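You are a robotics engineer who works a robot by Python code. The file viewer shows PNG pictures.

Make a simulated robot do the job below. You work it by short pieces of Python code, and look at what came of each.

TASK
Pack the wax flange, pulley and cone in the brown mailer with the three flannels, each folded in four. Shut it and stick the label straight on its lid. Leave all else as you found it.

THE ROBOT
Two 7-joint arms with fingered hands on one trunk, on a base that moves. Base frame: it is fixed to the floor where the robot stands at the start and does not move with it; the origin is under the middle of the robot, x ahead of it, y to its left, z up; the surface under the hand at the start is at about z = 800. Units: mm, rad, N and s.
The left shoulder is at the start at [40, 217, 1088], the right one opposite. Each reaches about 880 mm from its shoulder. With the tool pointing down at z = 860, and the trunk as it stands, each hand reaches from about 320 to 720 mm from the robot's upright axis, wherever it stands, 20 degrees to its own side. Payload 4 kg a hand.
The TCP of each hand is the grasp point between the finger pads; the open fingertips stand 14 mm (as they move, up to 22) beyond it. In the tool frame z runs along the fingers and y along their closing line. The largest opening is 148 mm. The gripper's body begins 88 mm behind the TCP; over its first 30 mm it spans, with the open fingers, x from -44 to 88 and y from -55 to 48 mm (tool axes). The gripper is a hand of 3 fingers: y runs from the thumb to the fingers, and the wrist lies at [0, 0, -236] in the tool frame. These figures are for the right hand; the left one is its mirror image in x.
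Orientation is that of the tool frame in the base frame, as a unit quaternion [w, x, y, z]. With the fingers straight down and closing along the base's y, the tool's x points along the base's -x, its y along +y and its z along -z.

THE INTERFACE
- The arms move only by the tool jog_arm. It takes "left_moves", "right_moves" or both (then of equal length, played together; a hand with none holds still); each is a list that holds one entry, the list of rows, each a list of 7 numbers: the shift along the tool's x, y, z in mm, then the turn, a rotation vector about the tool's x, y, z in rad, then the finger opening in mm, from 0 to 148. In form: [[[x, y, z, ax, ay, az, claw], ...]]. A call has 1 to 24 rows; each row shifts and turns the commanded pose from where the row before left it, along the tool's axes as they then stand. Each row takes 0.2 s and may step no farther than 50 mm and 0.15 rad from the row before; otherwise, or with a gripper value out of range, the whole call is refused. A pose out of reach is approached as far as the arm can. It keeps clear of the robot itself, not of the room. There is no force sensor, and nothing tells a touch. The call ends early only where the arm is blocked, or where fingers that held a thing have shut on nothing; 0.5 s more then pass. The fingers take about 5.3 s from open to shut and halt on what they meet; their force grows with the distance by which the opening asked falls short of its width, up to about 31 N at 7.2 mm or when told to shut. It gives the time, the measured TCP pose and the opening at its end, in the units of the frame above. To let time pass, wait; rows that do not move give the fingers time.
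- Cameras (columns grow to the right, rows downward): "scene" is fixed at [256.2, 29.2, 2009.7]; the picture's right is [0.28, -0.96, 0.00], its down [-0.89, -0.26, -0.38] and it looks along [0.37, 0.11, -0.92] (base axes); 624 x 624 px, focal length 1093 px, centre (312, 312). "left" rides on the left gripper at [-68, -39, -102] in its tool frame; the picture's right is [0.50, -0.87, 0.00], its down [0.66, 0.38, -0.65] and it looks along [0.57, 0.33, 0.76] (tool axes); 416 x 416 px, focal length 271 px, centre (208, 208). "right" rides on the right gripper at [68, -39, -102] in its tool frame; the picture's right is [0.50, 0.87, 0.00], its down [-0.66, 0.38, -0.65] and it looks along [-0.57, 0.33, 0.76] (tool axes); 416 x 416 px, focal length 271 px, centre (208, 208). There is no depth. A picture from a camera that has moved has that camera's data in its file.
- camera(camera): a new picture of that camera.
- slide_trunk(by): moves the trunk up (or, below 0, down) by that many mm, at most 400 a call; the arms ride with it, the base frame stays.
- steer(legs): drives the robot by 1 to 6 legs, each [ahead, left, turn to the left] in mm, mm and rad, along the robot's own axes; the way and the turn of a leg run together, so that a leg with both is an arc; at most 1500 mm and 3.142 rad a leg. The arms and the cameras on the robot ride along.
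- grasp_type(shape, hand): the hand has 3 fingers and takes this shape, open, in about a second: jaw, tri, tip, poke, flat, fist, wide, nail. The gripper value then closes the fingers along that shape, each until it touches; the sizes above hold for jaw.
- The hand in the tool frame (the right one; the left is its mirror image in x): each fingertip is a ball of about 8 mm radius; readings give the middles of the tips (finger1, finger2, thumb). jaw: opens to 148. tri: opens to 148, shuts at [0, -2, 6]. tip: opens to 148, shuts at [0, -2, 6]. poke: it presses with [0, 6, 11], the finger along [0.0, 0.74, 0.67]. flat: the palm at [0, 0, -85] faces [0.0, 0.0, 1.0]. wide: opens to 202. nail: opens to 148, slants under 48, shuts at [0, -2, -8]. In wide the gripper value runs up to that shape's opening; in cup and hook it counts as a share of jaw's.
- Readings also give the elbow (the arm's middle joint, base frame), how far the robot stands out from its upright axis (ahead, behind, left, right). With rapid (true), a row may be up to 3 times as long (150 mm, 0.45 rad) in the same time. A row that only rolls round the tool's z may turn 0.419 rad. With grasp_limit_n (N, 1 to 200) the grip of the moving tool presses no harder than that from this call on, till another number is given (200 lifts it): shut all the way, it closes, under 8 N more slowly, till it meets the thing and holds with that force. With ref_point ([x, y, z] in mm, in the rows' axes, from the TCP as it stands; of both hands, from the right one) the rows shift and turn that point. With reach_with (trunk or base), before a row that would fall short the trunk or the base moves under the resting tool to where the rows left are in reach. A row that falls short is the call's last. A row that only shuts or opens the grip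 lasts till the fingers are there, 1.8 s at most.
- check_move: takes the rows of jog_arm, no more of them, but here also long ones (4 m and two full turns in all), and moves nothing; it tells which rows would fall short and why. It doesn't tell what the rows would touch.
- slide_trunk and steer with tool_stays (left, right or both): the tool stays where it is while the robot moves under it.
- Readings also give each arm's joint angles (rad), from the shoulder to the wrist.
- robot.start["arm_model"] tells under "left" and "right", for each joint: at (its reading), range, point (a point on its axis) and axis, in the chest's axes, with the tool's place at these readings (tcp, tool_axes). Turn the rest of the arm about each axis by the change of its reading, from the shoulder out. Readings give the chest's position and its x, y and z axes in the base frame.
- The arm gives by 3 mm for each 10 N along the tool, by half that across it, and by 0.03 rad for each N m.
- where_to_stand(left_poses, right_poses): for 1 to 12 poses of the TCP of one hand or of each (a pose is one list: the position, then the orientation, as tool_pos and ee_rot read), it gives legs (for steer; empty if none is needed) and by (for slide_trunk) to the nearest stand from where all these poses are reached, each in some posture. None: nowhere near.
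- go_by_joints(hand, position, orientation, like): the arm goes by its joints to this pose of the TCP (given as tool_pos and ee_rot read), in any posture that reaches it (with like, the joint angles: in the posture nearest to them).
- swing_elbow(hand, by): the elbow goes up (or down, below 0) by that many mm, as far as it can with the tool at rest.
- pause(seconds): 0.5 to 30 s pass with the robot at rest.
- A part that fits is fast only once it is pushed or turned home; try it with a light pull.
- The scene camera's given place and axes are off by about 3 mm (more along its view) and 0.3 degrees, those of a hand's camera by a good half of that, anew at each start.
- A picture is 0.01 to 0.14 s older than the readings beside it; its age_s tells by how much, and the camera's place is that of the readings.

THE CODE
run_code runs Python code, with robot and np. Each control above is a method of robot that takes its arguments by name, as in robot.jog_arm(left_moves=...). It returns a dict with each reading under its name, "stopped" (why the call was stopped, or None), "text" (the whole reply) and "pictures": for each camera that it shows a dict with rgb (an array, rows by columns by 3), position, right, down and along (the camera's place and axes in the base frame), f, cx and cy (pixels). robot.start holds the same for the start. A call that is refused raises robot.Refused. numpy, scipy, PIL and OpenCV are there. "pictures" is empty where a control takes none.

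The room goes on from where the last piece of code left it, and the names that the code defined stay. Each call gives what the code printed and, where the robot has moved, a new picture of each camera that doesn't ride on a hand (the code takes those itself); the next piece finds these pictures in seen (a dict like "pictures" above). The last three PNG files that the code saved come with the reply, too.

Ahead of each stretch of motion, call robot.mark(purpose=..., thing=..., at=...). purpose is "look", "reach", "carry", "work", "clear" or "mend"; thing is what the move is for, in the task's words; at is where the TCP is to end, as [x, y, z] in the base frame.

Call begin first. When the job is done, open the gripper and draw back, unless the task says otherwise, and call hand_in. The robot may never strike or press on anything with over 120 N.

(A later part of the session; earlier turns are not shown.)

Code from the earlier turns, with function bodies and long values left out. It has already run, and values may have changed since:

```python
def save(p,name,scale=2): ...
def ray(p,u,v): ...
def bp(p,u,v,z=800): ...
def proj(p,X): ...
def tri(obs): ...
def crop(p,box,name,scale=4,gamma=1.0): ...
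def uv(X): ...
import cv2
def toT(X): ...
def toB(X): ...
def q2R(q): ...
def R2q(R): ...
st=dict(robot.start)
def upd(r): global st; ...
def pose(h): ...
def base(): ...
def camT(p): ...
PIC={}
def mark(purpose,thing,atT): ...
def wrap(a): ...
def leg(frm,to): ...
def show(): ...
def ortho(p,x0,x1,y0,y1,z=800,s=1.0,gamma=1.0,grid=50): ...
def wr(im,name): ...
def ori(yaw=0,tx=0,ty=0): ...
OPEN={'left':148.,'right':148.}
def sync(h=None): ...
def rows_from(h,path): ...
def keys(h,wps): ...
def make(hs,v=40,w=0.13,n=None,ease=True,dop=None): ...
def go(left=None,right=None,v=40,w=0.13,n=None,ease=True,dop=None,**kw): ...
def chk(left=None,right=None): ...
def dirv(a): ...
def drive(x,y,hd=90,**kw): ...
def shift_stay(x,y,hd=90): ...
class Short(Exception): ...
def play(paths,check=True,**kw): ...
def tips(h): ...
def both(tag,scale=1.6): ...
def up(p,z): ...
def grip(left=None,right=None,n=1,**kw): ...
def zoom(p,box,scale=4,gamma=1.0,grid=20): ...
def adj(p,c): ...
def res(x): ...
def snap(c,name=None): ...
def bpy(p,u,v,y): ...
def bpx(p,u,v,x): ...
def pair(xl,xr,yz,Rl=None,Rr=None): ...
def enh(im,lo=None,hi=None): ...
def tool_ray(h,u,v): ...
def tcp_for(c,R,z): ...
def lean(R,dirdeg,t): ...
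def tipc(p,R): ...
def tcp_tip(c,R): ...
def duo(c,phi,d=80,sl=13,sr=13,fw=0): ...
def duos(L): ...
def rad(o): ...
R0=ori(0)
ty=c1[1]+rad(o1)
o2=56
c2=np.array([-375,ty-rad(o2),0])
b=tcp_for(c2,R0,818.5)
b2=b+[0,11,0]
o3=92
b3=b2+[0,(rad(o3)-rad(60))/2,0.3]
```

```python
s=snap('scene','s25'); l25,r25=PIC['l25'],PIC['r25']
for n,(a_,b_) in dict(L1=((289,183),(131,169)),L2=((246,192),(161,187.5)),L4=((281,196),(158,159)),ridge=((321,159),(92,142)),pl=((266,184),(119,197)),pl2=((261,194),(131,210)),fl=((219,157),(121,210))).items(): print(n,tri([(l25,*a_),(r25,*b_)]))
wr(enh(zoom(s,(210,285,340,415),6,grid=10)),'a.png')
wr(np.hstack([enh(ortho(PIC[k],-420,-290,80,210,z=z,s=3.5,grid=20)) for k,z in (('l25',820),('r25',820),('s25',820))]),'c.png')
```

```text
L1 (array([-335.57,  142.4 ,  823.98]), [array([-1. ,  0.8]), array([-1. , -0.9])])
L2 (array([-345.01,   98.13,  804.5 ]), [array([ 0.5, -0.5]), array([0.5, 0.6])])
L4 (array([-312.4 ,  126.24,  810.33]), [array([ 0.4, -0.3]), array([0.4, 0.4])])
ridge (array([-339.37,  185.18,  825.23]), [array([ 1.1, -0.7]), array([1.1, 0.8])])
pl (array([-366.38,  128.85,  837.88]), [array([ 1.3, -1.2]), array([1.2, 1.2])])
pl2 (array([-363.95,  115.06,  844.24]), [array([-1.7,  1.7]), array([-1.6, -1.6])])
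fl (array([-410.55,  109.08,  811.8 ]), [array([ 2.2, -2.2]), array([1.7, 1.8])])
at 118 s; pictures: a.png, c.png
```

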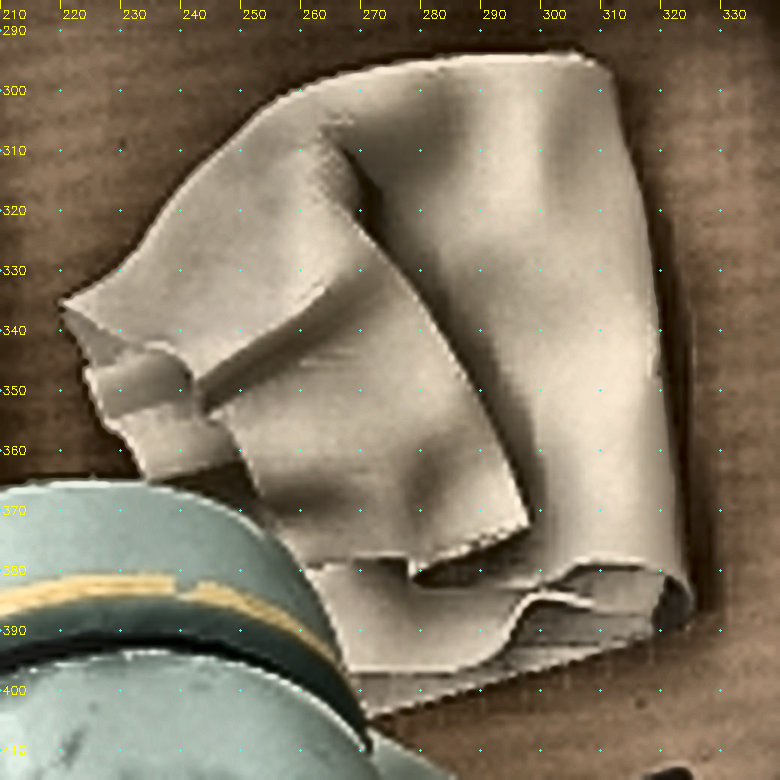

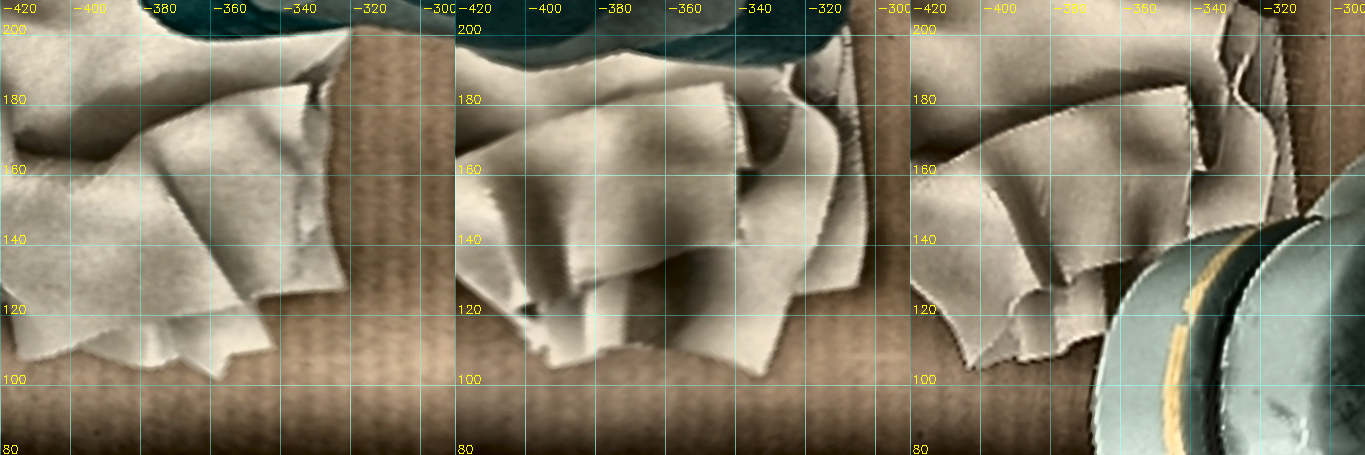

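```python
a=tcp_for([-346,157,0],R0,826)
mark('mend','cream flannel',a)
go([([-530,90,960],ori(-10,10,6),100),(None,),(None,)],[([-300,145,915],ori(5),65),(up(a,865),R0,32),(a,None,30)],v=22,dop=7)
both('26a')
grip(None,0,n=2); print(st['right_fingertips'])
mark('mend','cream flannel',up(a,900))
go(None,[(up(a,900),)],v=15)
both('26'); s=snap('scene','s26')
```

```text
left at [-530.1   90.8  959.5] err [-0.1  0.8 -0.5] rot err [0.0, -0.003, 0.003] open 99.0
right at [-346.4  155.3  825.9] err [-0.4  0.3 -0.1] rot err [-0.003, -0.003, 0.006] open 29.6
right at [-346.3  155.4  825.5] err [-0.3  0.4 -0.5] rot err [-0.003, -0.005, 0.004] open 0.0
[[3.8, 4.2, 7.2], [-4.8, 2.9, 8.1], [0.3, -4.5, 5.8]]
right at [-346.4  155.3  900.1] err [-0.4  0.3  0.1] rot err [-0.003, -0.003, 0.006] open 0.0
at 126 s; pictures: scene, hands.png
```

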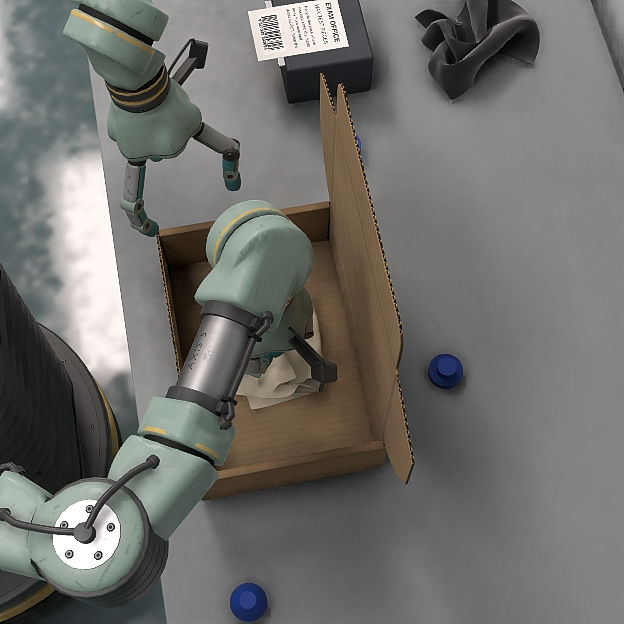

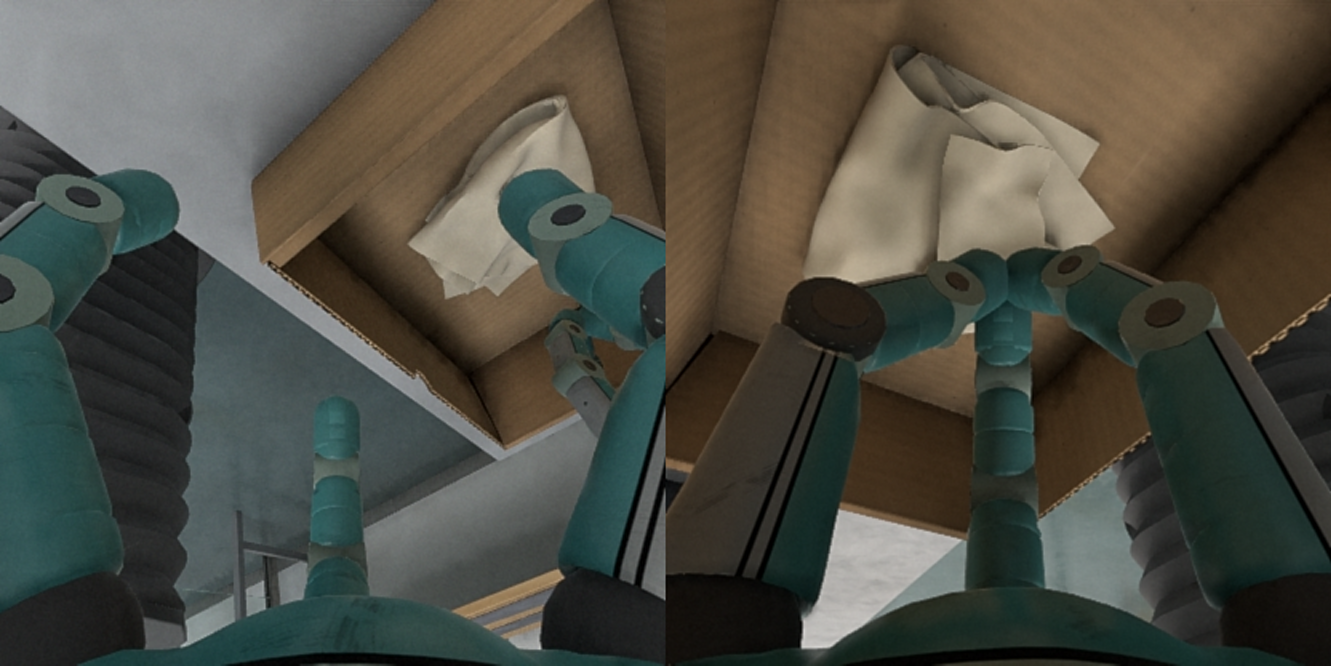

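```python
wr(np.hstack([enh(zoom(PIC['r26a'],(130,90,300,250),4,grid=10)),enh(zoom(PIC['r26'],(130,20,300,180),4,grid=10))]),'b.png')
wr(np.hstack([enh(ortho(PIC[k],-420,-290,80,210,z=z,s=3.5,grid=20)) for k,z in (('r26',820),('s26',820),('l26',820))]),'c.png')
```

```text
at 126 s; pictures: b.png, c.png
```

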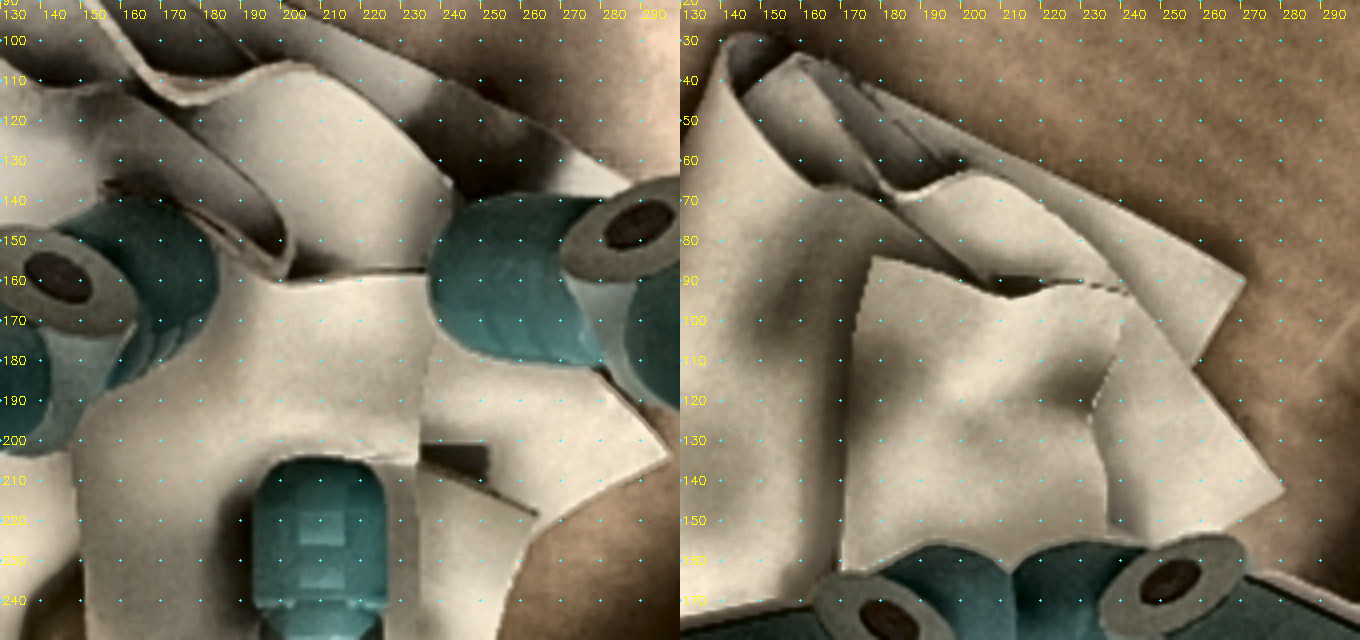

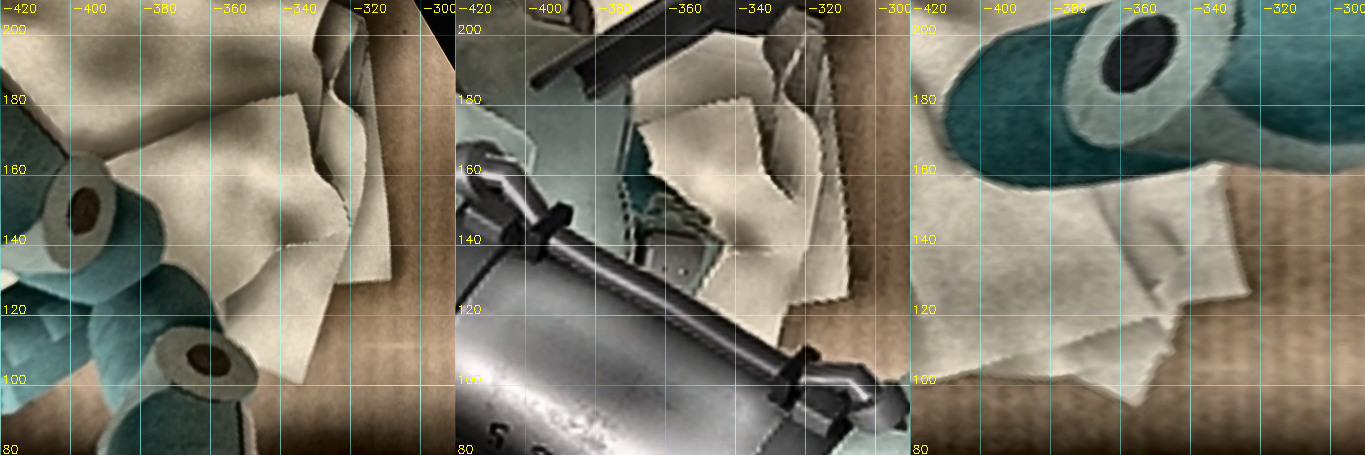

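```python
Rr=ori(-27,0,-2)
a=tcp_for([-347,114,0],Rr,817)
mark('mend','cream flannel',a)
go(None,[(up(a+[0,8,0],860),Rr,30),(up(a,835),None,34),(a,)],v=12,dop=6)
both('27a'); print(tips('right'))
grip(None,0,n=2); print(st['right_fingertips'])
mark('mend','cream flannel',up(a,900))
go(None,[(up(a,850),),(up(a+[0,10,0],900),)],v=15)
both('27'); s=snap('scene','s27')
```

```text
right at [-348.7  112.7  820.1] err [-0.8  0.5  3.1] rot err [0.009, 0.002, -0.001] open 34.0
[[-336.19   92.72  813.89]
 [-373.09  111.52  815.48]
 [-337.93  133.3   815.14]]
right at [-349.2  113.3  820.9] err [-1.3  1.   3.9] rot err [0.009, 0.002, -0.001] open 1.8
[[5.2, 3.7, 4.1], [-7.1, 5.9, 5.3], [0.5, -6.9, 5.1]]
right at [-348.5  122.3  899.8] err [-0.6  0.1 -0.2] rot err [0.004, 0.0, -0.001] open 0.8
at 133 s; pictures: scene, hands.png
```

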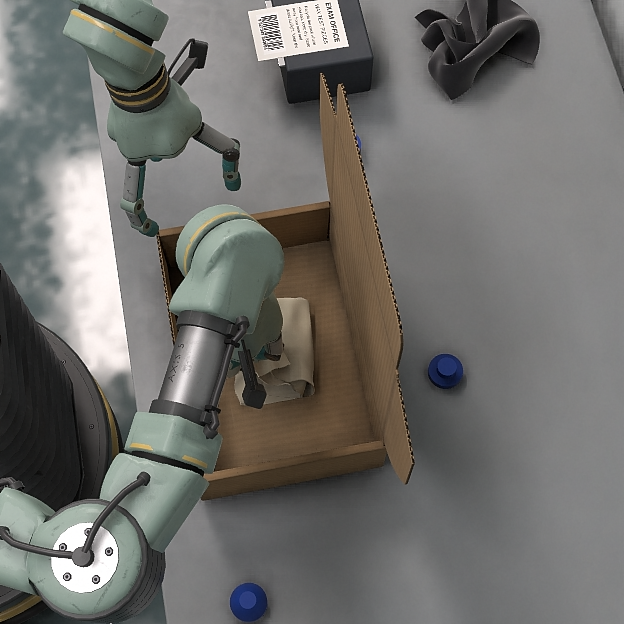

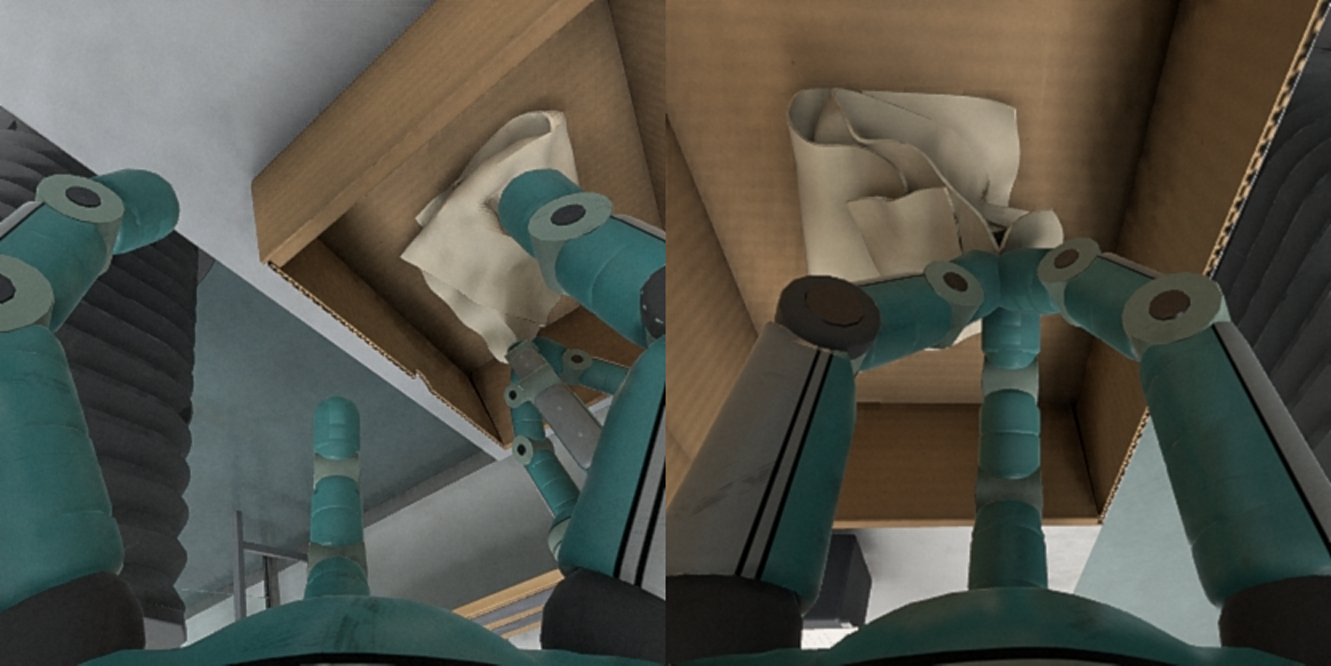

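```python
mark('mend','cream flannel',[-440,70,1230])
Lw=[([-600,70,985],ori(0,35,6),100),([-670,50,1000],ori(0,70,10),100)]
Rw=[([-375,120,1080],ori(-15,-12,4)),([-440,70,1230],ori(0,-35,10))]
go(Lw,Rw,v=25); show()
both('28'); s=snap('scene','s28')
```

```text
STOPPED: stopped in row 15 (right hand): the held thing left the tool; the commanded pose is now the measured one
NOTE stopped in row 15 (right hand) : the held thing left the tool; the commanded pose is now the measured one
t 136.3 base [-505. -384.] 90.6 chest z 1087.3
left [-672.4   50.9  998.5] y [ 0.1  -0.99 -0.13] z [ 0.93  0.14 -0.33] open 99.0 jaw q [0.742, 1.037, -0.469, 2.025, -1.347, 1.248, 0.339] elb [-1032.  -196.   961.]
right [-442.8   69.7 1229.4] y [-0.05 -0.99 -0.16] z [-0.57  0.16 -0.81] open 0.0 jaw q [1.963, 0.552, -0.997, 1.585, -1.82, 2.054, 0.618] elb [-123.  -49. 1227.]
Traceback (most recent call last):
  File "code46", line 5, in <module>
    go(Lw,Rw,v=25); show()
    ~~^^^^^^^^^^^^
  File "code7", line 60, in go
    return play(make(hs,v,w,n,ease,dop),**kw)
  File "code11", line 17, in play
    sync(); show(); raise Short('ended early')
                    ^^^^^^^^^^^^^^^^^^^^^^^^^^
Short: ended early
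at 136 s; pictures: scene
```

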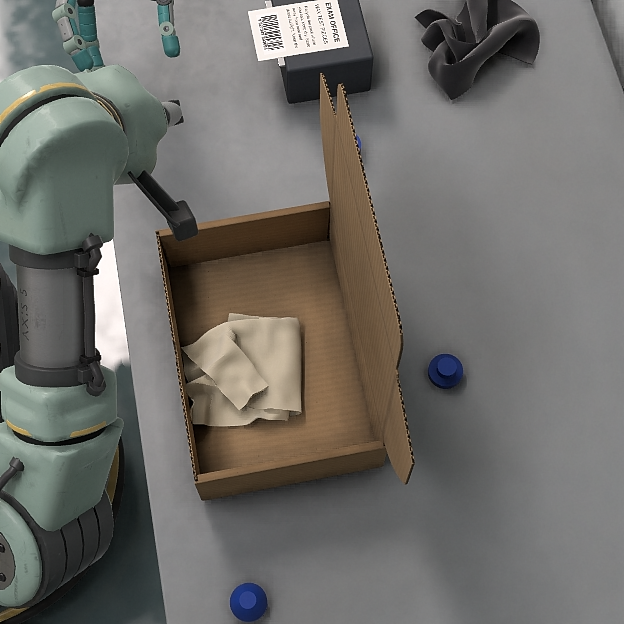

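```python
s=snap('scene','s28'); both('28')
wr(np.hstack([enh(zoom(s,(170,295,320,440),5,grid=10)),cv2.resize(enh(ortho(s,-450,-260,40,230,z=815,s=3.6,grid=20)),(725,725))]),'a.png')
```

```text
at 136 s; pictures: hands.png, a.png
```

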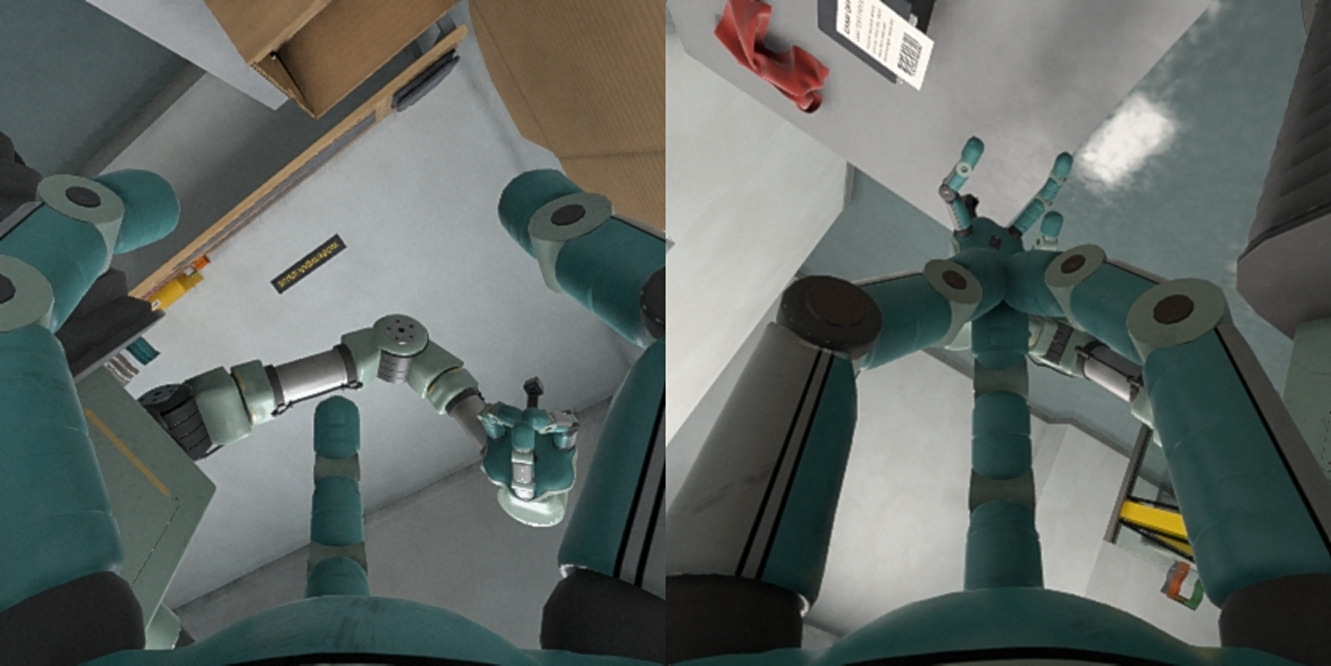

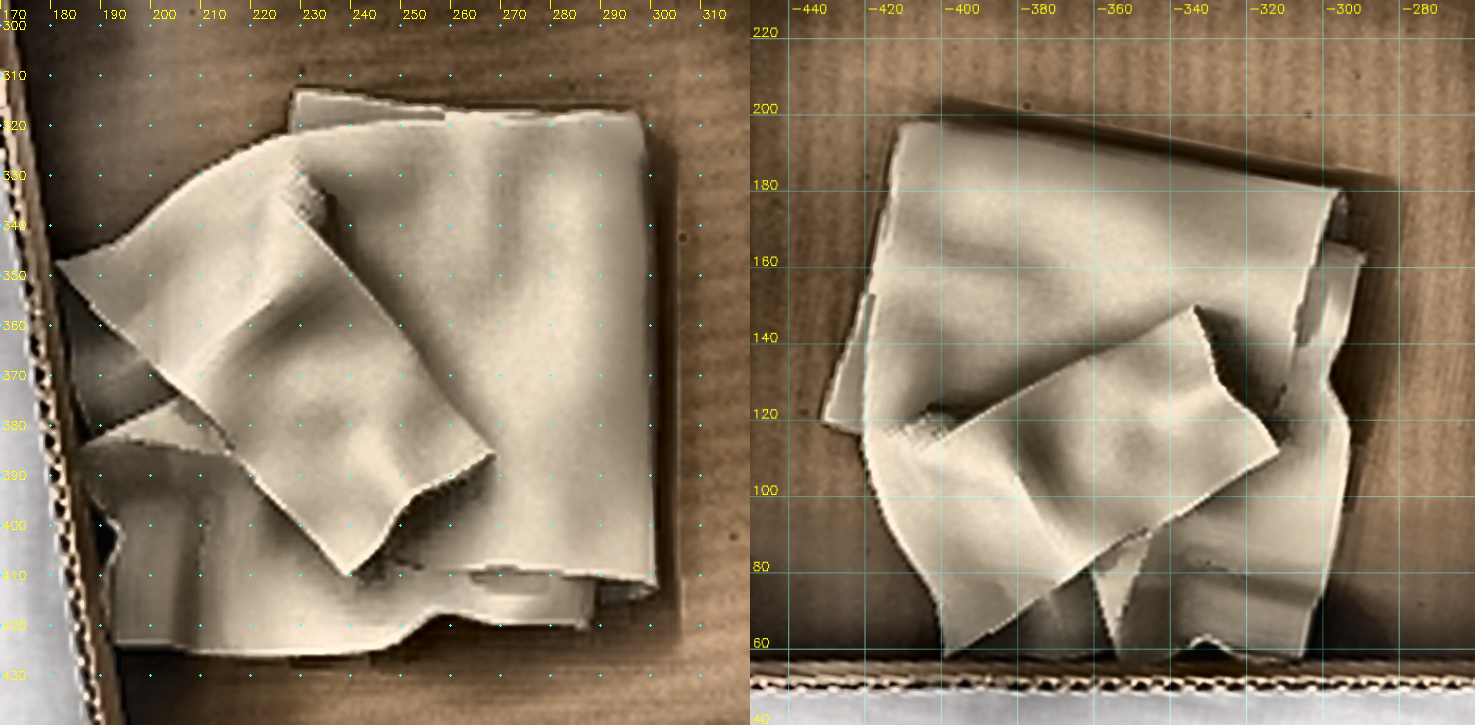

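```python
OPEN['right']=0.; OPEN['left']=100.
Rr=ori(15,4,-1)
a=tcp_for([-330,117,0],Rr,885)
mark('mend','cream flannel',a)
go(None,[([-345,110,1000],ori(12,-5,2),45),(a,Rr,50)],v=35)
r=snap('right','r29'); wr(np.hstack([enh(zoom(r,(100,10,340,250),3,grid=10)),enh(ortho(r,-440,-260,40,220,z=815,s=4,grid=20))]),'a.png')
```

```text
right at [-328.9  115.4  884.7] err [ 0.6  0.3 -0.3] rot err [0.004, -0.003, 0.003] open 48.4
at 139 s; pictures: scene, a.png
```

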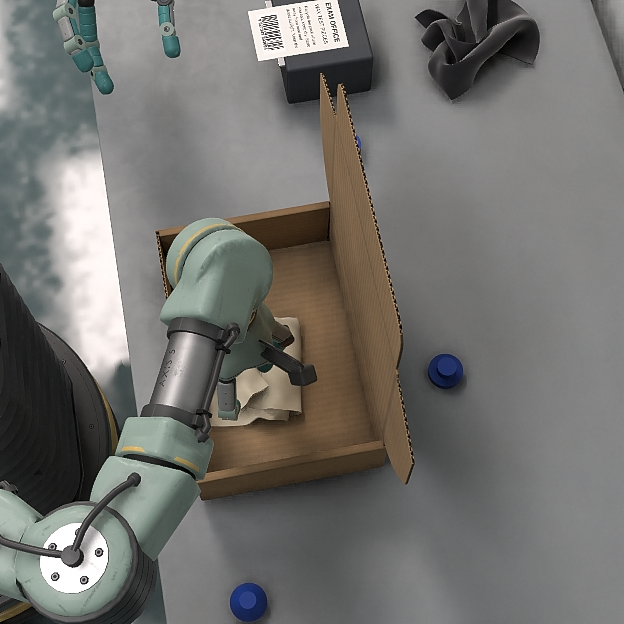

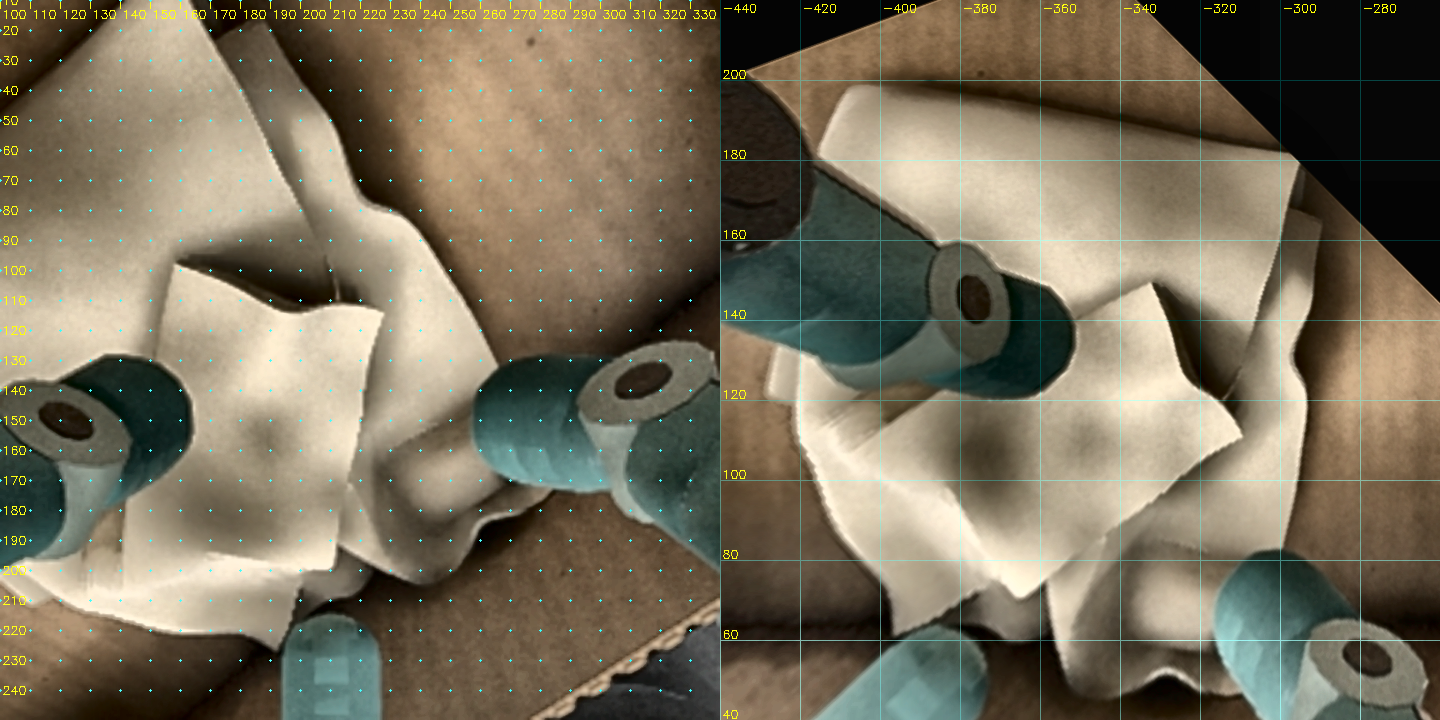

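```python
a=tcp_for([-330,117,0],Rr,818.5)
mark('mend','cream flannel',a)
go(None,[(up(a,840),),(a,)],v=14)
grip(None,0,n=2); print(st['right_fingertips'])
r=snap('right','r30a')
mark('mend','cream flannel',up(a,900))
go(None,[(up(a,900),)],v=15); print(st['right_fingertips'])
r=snap('right','r30'); wr(np.hstack([zoom(PIC[k],(100,20,320,260),3,0.8) for k in ('r30a','r30')]),'a.png')
```

```text
right at [-329.   115.8  821.3] err [0.5 0.8 2.8] rot err [0.008, 0.0, 0.001] open 49.2
right at [-329.4  116.1  820.3] err [0.1 1.1 1.8] rot err [0.006, 0.001, 0.003] open 14.0
[[2.9, 0.4, 4.4], [-12.6, 5.5, 3.8], [-0.3, -14.4, 4.5]]
right at [-328.   115.4  900.1] err [1.5 0.3 0.1] rot err [0.002, -0.003, 0.003] open 14.0
[[1.7, 1.2, 4.2], [-12.5, 3.7, 2.9], [-0.3, -14.4, 4.5]]
at 147 s; pictures: scene, a.png
```

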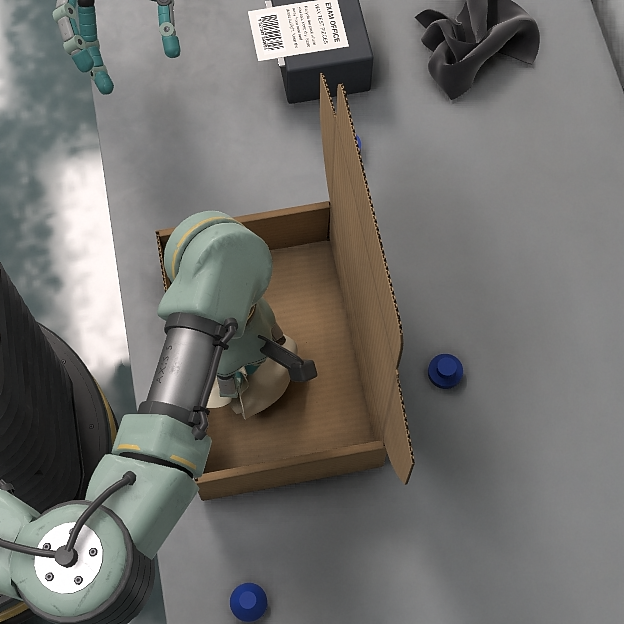

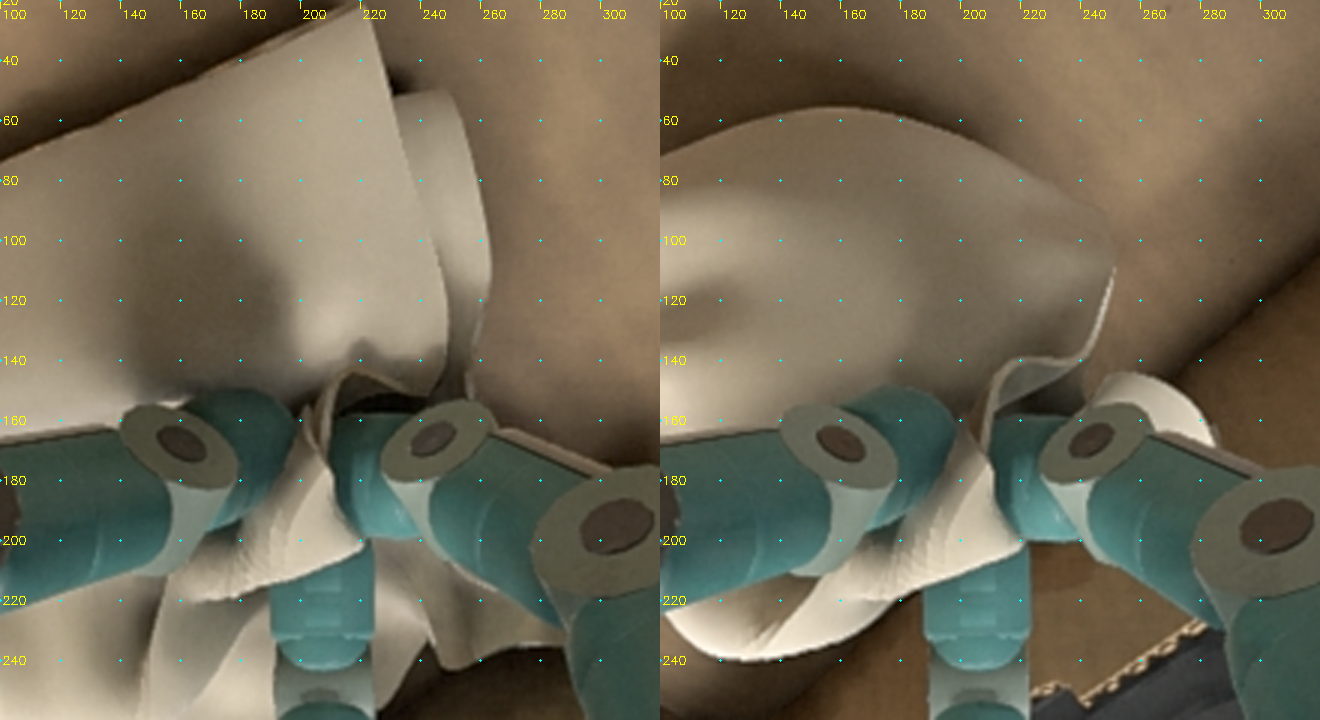

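```python
mark('mend','cream flannel',[-440,70,1200])
go(None,[([-345,115,1080],ori(10,-8,4)),([-430,70,1200],ori(0,-30,10))],v=22); show()
both('31'); s=snap('scene','s31')
```

```text
right at [-429.1   70.2 1200.8] err [0.9 0.2 0.8] rot err [-0.002, -0.0, 0.0] open 14.2
t 150.7 base [-505. -384.] 90.6 chest z 1087.3
left [-672.1   50.8  998.5] y [ 0.1  -0.99 -0.13] z [ 0.93  0.14 -0.33] open 99.0 jaw q [0.742, 1.037, -0.471, 2.025, -1.347, 1.25, 0.339] elb [-1032.  -195.   961.]
right [-429.1   70.2 1200.8] y [-0.04 -0.99 -0.16] z [-0.5   0.16 -0.85] open 14.2 jaw q [1.958, 0.583, -1.054, 1.641, -1.836, 2.072, 0.602] elb [-113.  -52. 1222.]
at 152 s; pictures: scene, hands.png
```

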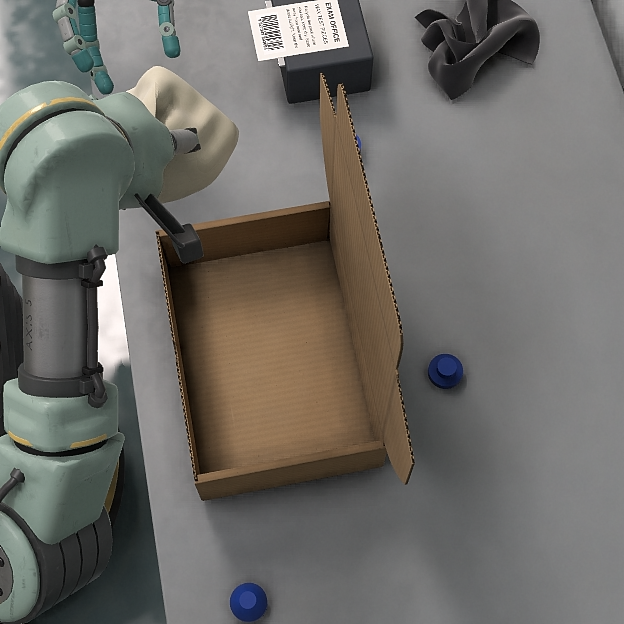

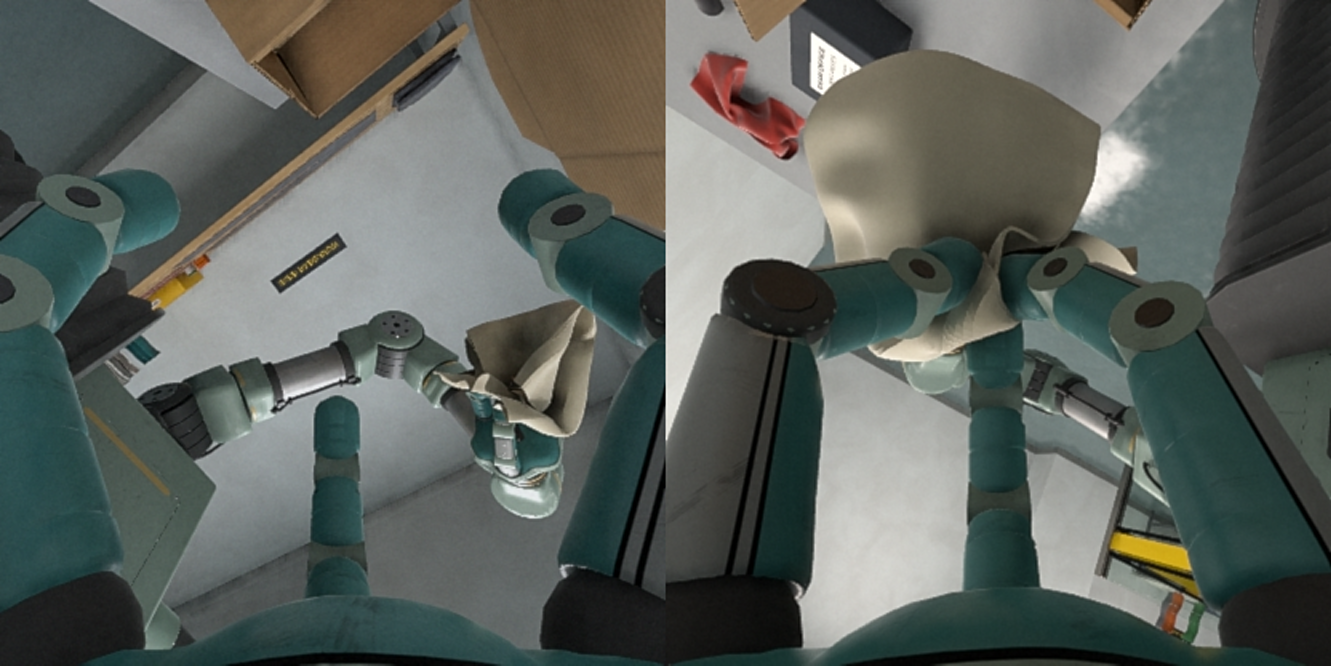

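```python
wr(np.hstack([enh(zoom(PIC['l31'],(260,175,390,305),5,0.8,grid=10)),enh(zoom(PIC['r31'],(190,110,320,240),5,0.8,grid=10))]),'b.png')
wr(enh(zoom(PIC['s31'],(90,50,260,230),4,grid=10)),'a.png')
```

```text
at 152 s; pictures: b.png, a.png
```

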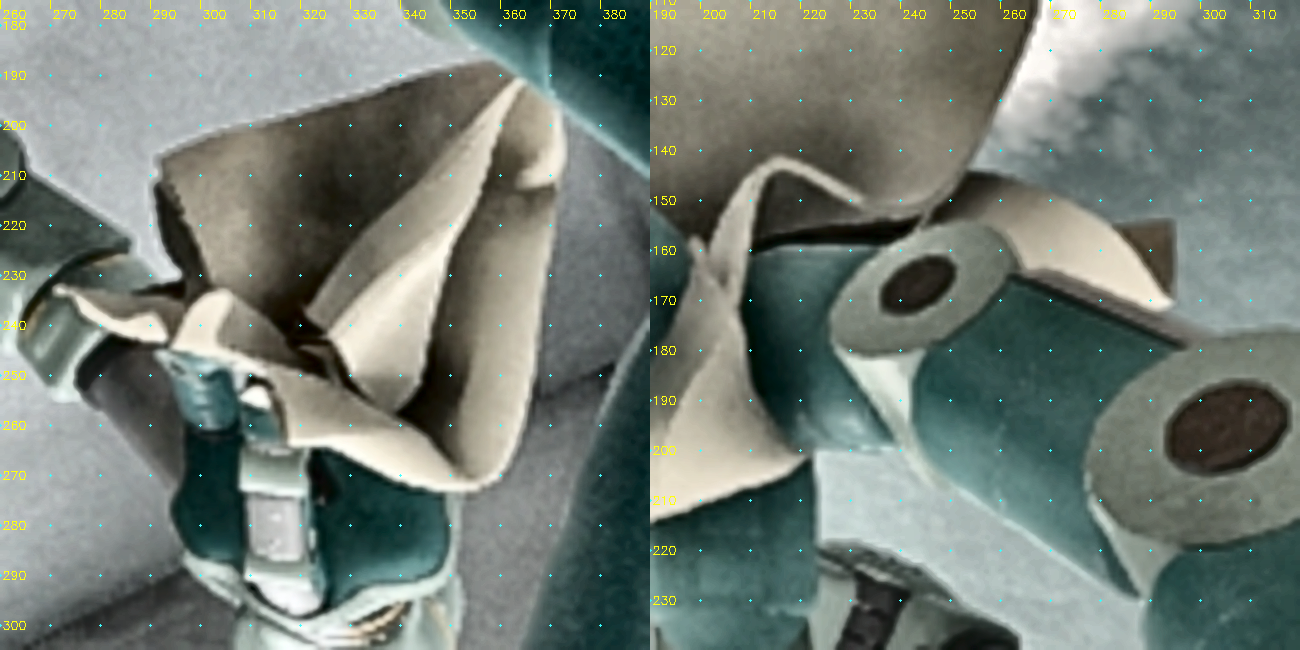

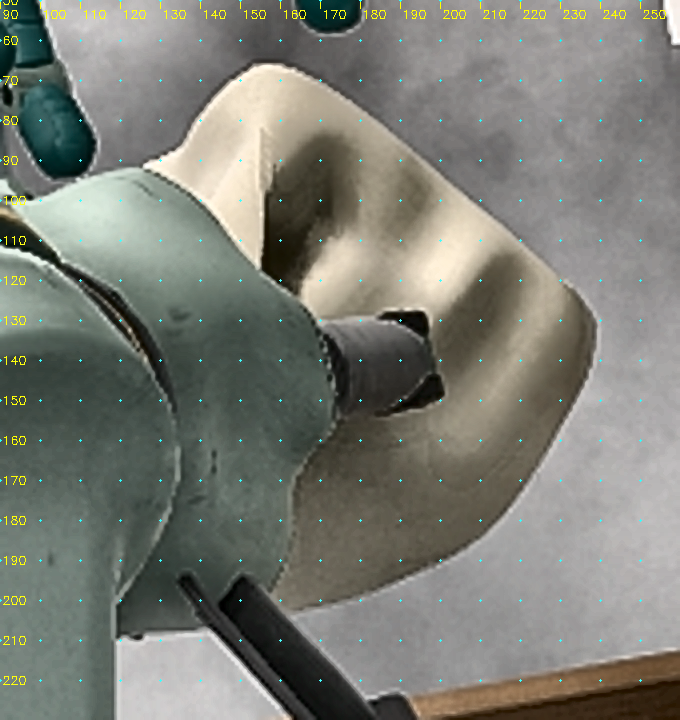

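```python
l31,r31=PIC['l31'],PIC['r31']
print('tips',tips('right'))
for a_ in [(270,232),(276,238),(292,243),(296,232)]:
    for b_ in [(295,154),(294,171),(256,144),(275,149)]:
        X,er=tri([(l31,*a_),(r31,*b_)]); print(a_,b_,np.round(X),np.round(np.abs(er).max(),1))
print(tri([(l31,291,207),(r31,271,82)]),tri([(l31,360,189),(PIC['s31'],238,130)]),tri([(l31,354,273),(PIC['s31'],156,66)]))
```

```text
tips [[-430.27   71.18 1196.49]
 [-442.85   65.35 1202.59]
 [-430.99   85.13 1199.47]]
(270, 232) (295, 154) [-439.   29. 1142.] 1.3
(270, 232) (294, 171) [-440.   26. 1146.] 7.2
(270, 232) (256, 144) [-484.   38. 1117.] 6.1
(270, 232) (275, 149) [-460.   33. 1130.] 3.7
(276, 238) (295, 154) [-431.   32. 1154.] 8.6
(276, 238) (294, 171) [-433.   30. 1158.] 0.1
(276, 238) (256, 144) [-473.   40. 1130.] 11.1
(276, 238) (275, 149) [-450.   36. 1143.] 9.8
(292, 243) (295, 154) [-404.   46. 1185.] 19.7
(292, 243) (294, 171) [-407.   44. 1187.] 10.8
(292, 243) (256, 144) [-438.   51. 1165.] 18.8
(292, 243) (275, 149) [-420.   48. 1176.] 19.1
(296, 232) (295, 154) [-392.   55. 1187.] 1.2
(296, 232) (294, 171) [-392.   54. 1191.] 9.7
(296, 232) (256, 144) [-425.   59. 1168.] 4.4
(296, 232) (275, 149) [-407.   57. 1179.] 1.6
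(array([-412.82,   70.26, 1136.87]), [array([-0.2,  0.2]), array([-0.4, -0.5])]) (array([-473.81,  153.93, 1136.78]), [array([ 4.8, -1. ]), array([-4.6,  2.9])]) (array([-510.18,   94.18, 1206.52]), [array([ 1.8, -0.8]), array([-2.5,  0.4])])
at 152 s; pictures: none, as the robot has not moved
```

```python
mark('mend','cream flannel',[-715,90,1100])
b=base(); drive(-790,-390,90); show()
Rr=ori(-40)
mark('mend','cream flannel',[-720,95,824])
go([([-960,70,980],ori(0,25,5),70),([-930,80,960],ori(10,10,0),60),(None,)],[([-700,130,950],ori(-25,-8,3)),([-705,120,870],Rr),([-720,95,824],)],v=28)
grip(None,45)
mark('clear','cream flannel',[-600,90,960])
go([(None,),([-850,90,930],ori(10),50)],[([-718,95,870],None,55),([-600,90,960],ori(-10,-8,0),90)],v=28)
both('32'); s=snap('scene','s32')
wr(np.hstack([enh(ortho(PIC[k],-840,-600,0,240,z=808,s=2,grid=20)) for k in ('l32','r32','s32')]),'c.png')
```

```text
t 154.1 base [-787. -388.] 89.0 chest z 1087.3
left [-944.9   51.8  998.3] y [ 0.07 -0.99 -0.13] z [ 0.94  0.11 -0.33] open 99.0 jaw q [0.742, 1.037, -0.469, 2.023, -1.347, 1.25, 0.337] elb [-1310.  -186.   961.]
right [-701.4   65.2 1200.3] y [-0.07 -0.98 -0.17] z [-0.49  0.18 -0.85] open 14.2 jaw q [1.955, 0.585, -1.052, 1.644, -1.836, 2.068, 0.602] elb [-387.  -64. 1222.]
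left at [-928.8   80.1  960.9] err [1.2 0.1 0.9] rot err [0.003, 0.006, 0.001] open 59.2
right at [-718.9   95.4  824.4] err [1.1 0.4 0.4] rot err [0.001, 0.004, 0.001] open 14.4
right at [-719.    95.3  824.3] err [1.  0.3 0.3] rot err [-0.001, 0.006, 0.001] open 44.4
left at [-847.5   89.7  930.2] err [ 2.5 -0.3  0.2] rot err [0.004, 0.001, 0.0] open 51.2
right at [-598.6   89.6  960. ] err [ 1.4 -0.4 -0. ] rot err [-0.002, 0.0, -0.002] open 90.6
at 162 s; pictures: scene, hands.png, c.png
```

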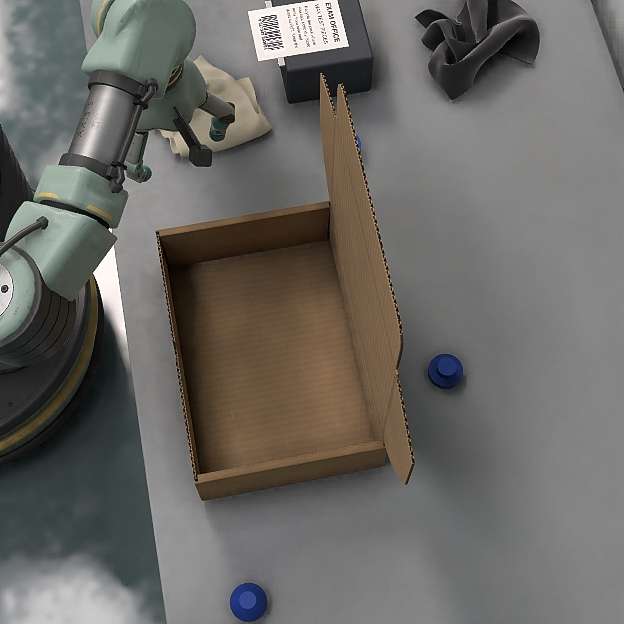

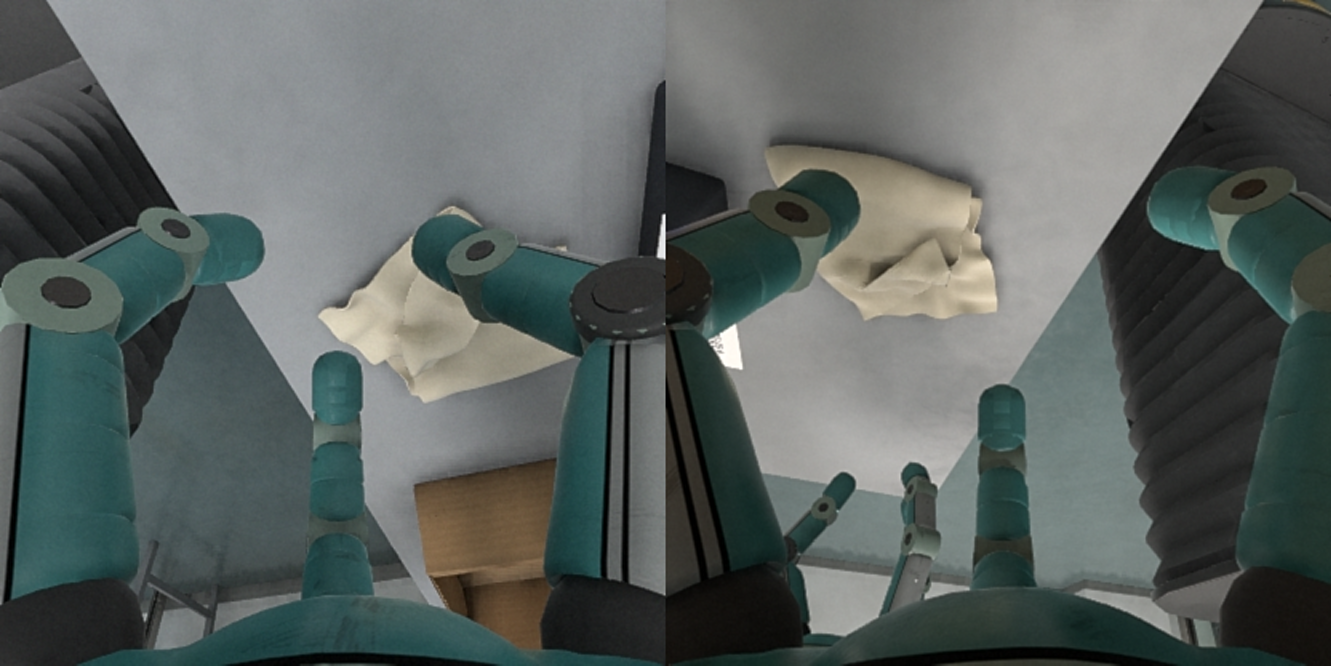

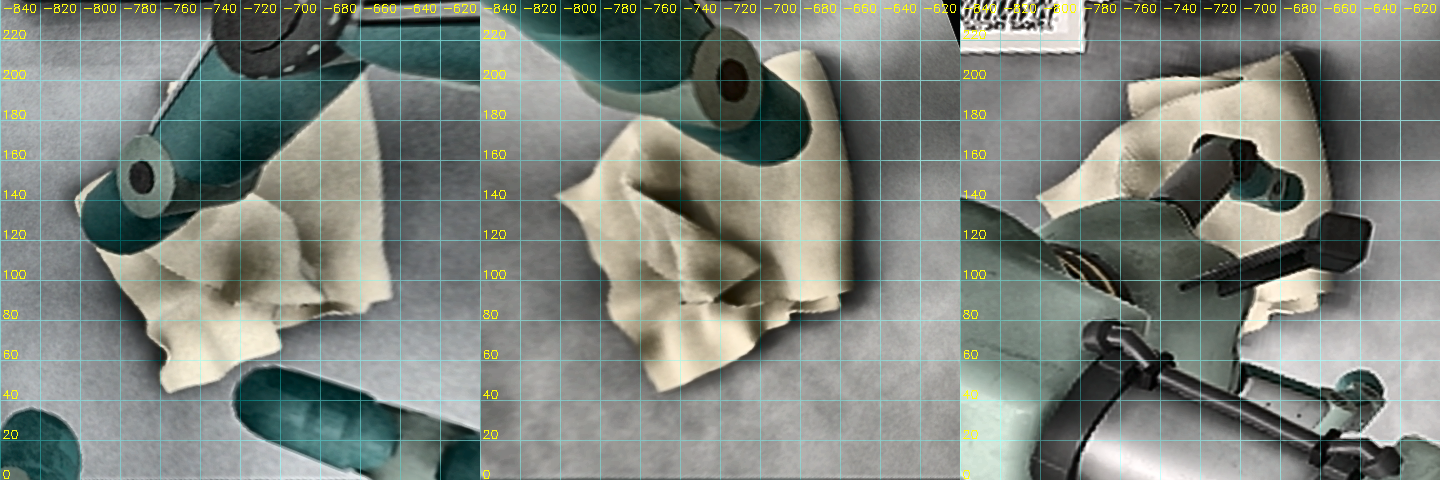

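```python
Rl=ori(42)
a=tcp_for([-747,65,0],Rl,814)
mark('mend','cream flannel',a)
go([(up(a,850),Rl,48),(a,)],None,v=18)
l=snap('left','l33a')
grip(0,None,n=2); print(st['left_fingertips'])
l=snap('left','l33b'); r=snap('right','r33'); wr(np.hstack([zoom(PIC[k],(100,60,320,260),3,0.8) for k in ('l33a','l33b')]),'a.png')
```

```text
left at [-743.1   63.3  815.7] err [ 2.6 -0.2  1.7] rot err [0.001, 0.006, -0.004] open 48.8
left at [-742.4   63.6  816.6] err [3.3 0.1 2.6] rot err [0.001, 0.004, -0.004] open 0.0
[[-4.8, 7.4, 6.9], [10.5, 7.8, 5.8], [0.2, -4.8, 6.7]]
at 168 s; pictures: scene, a.png
```

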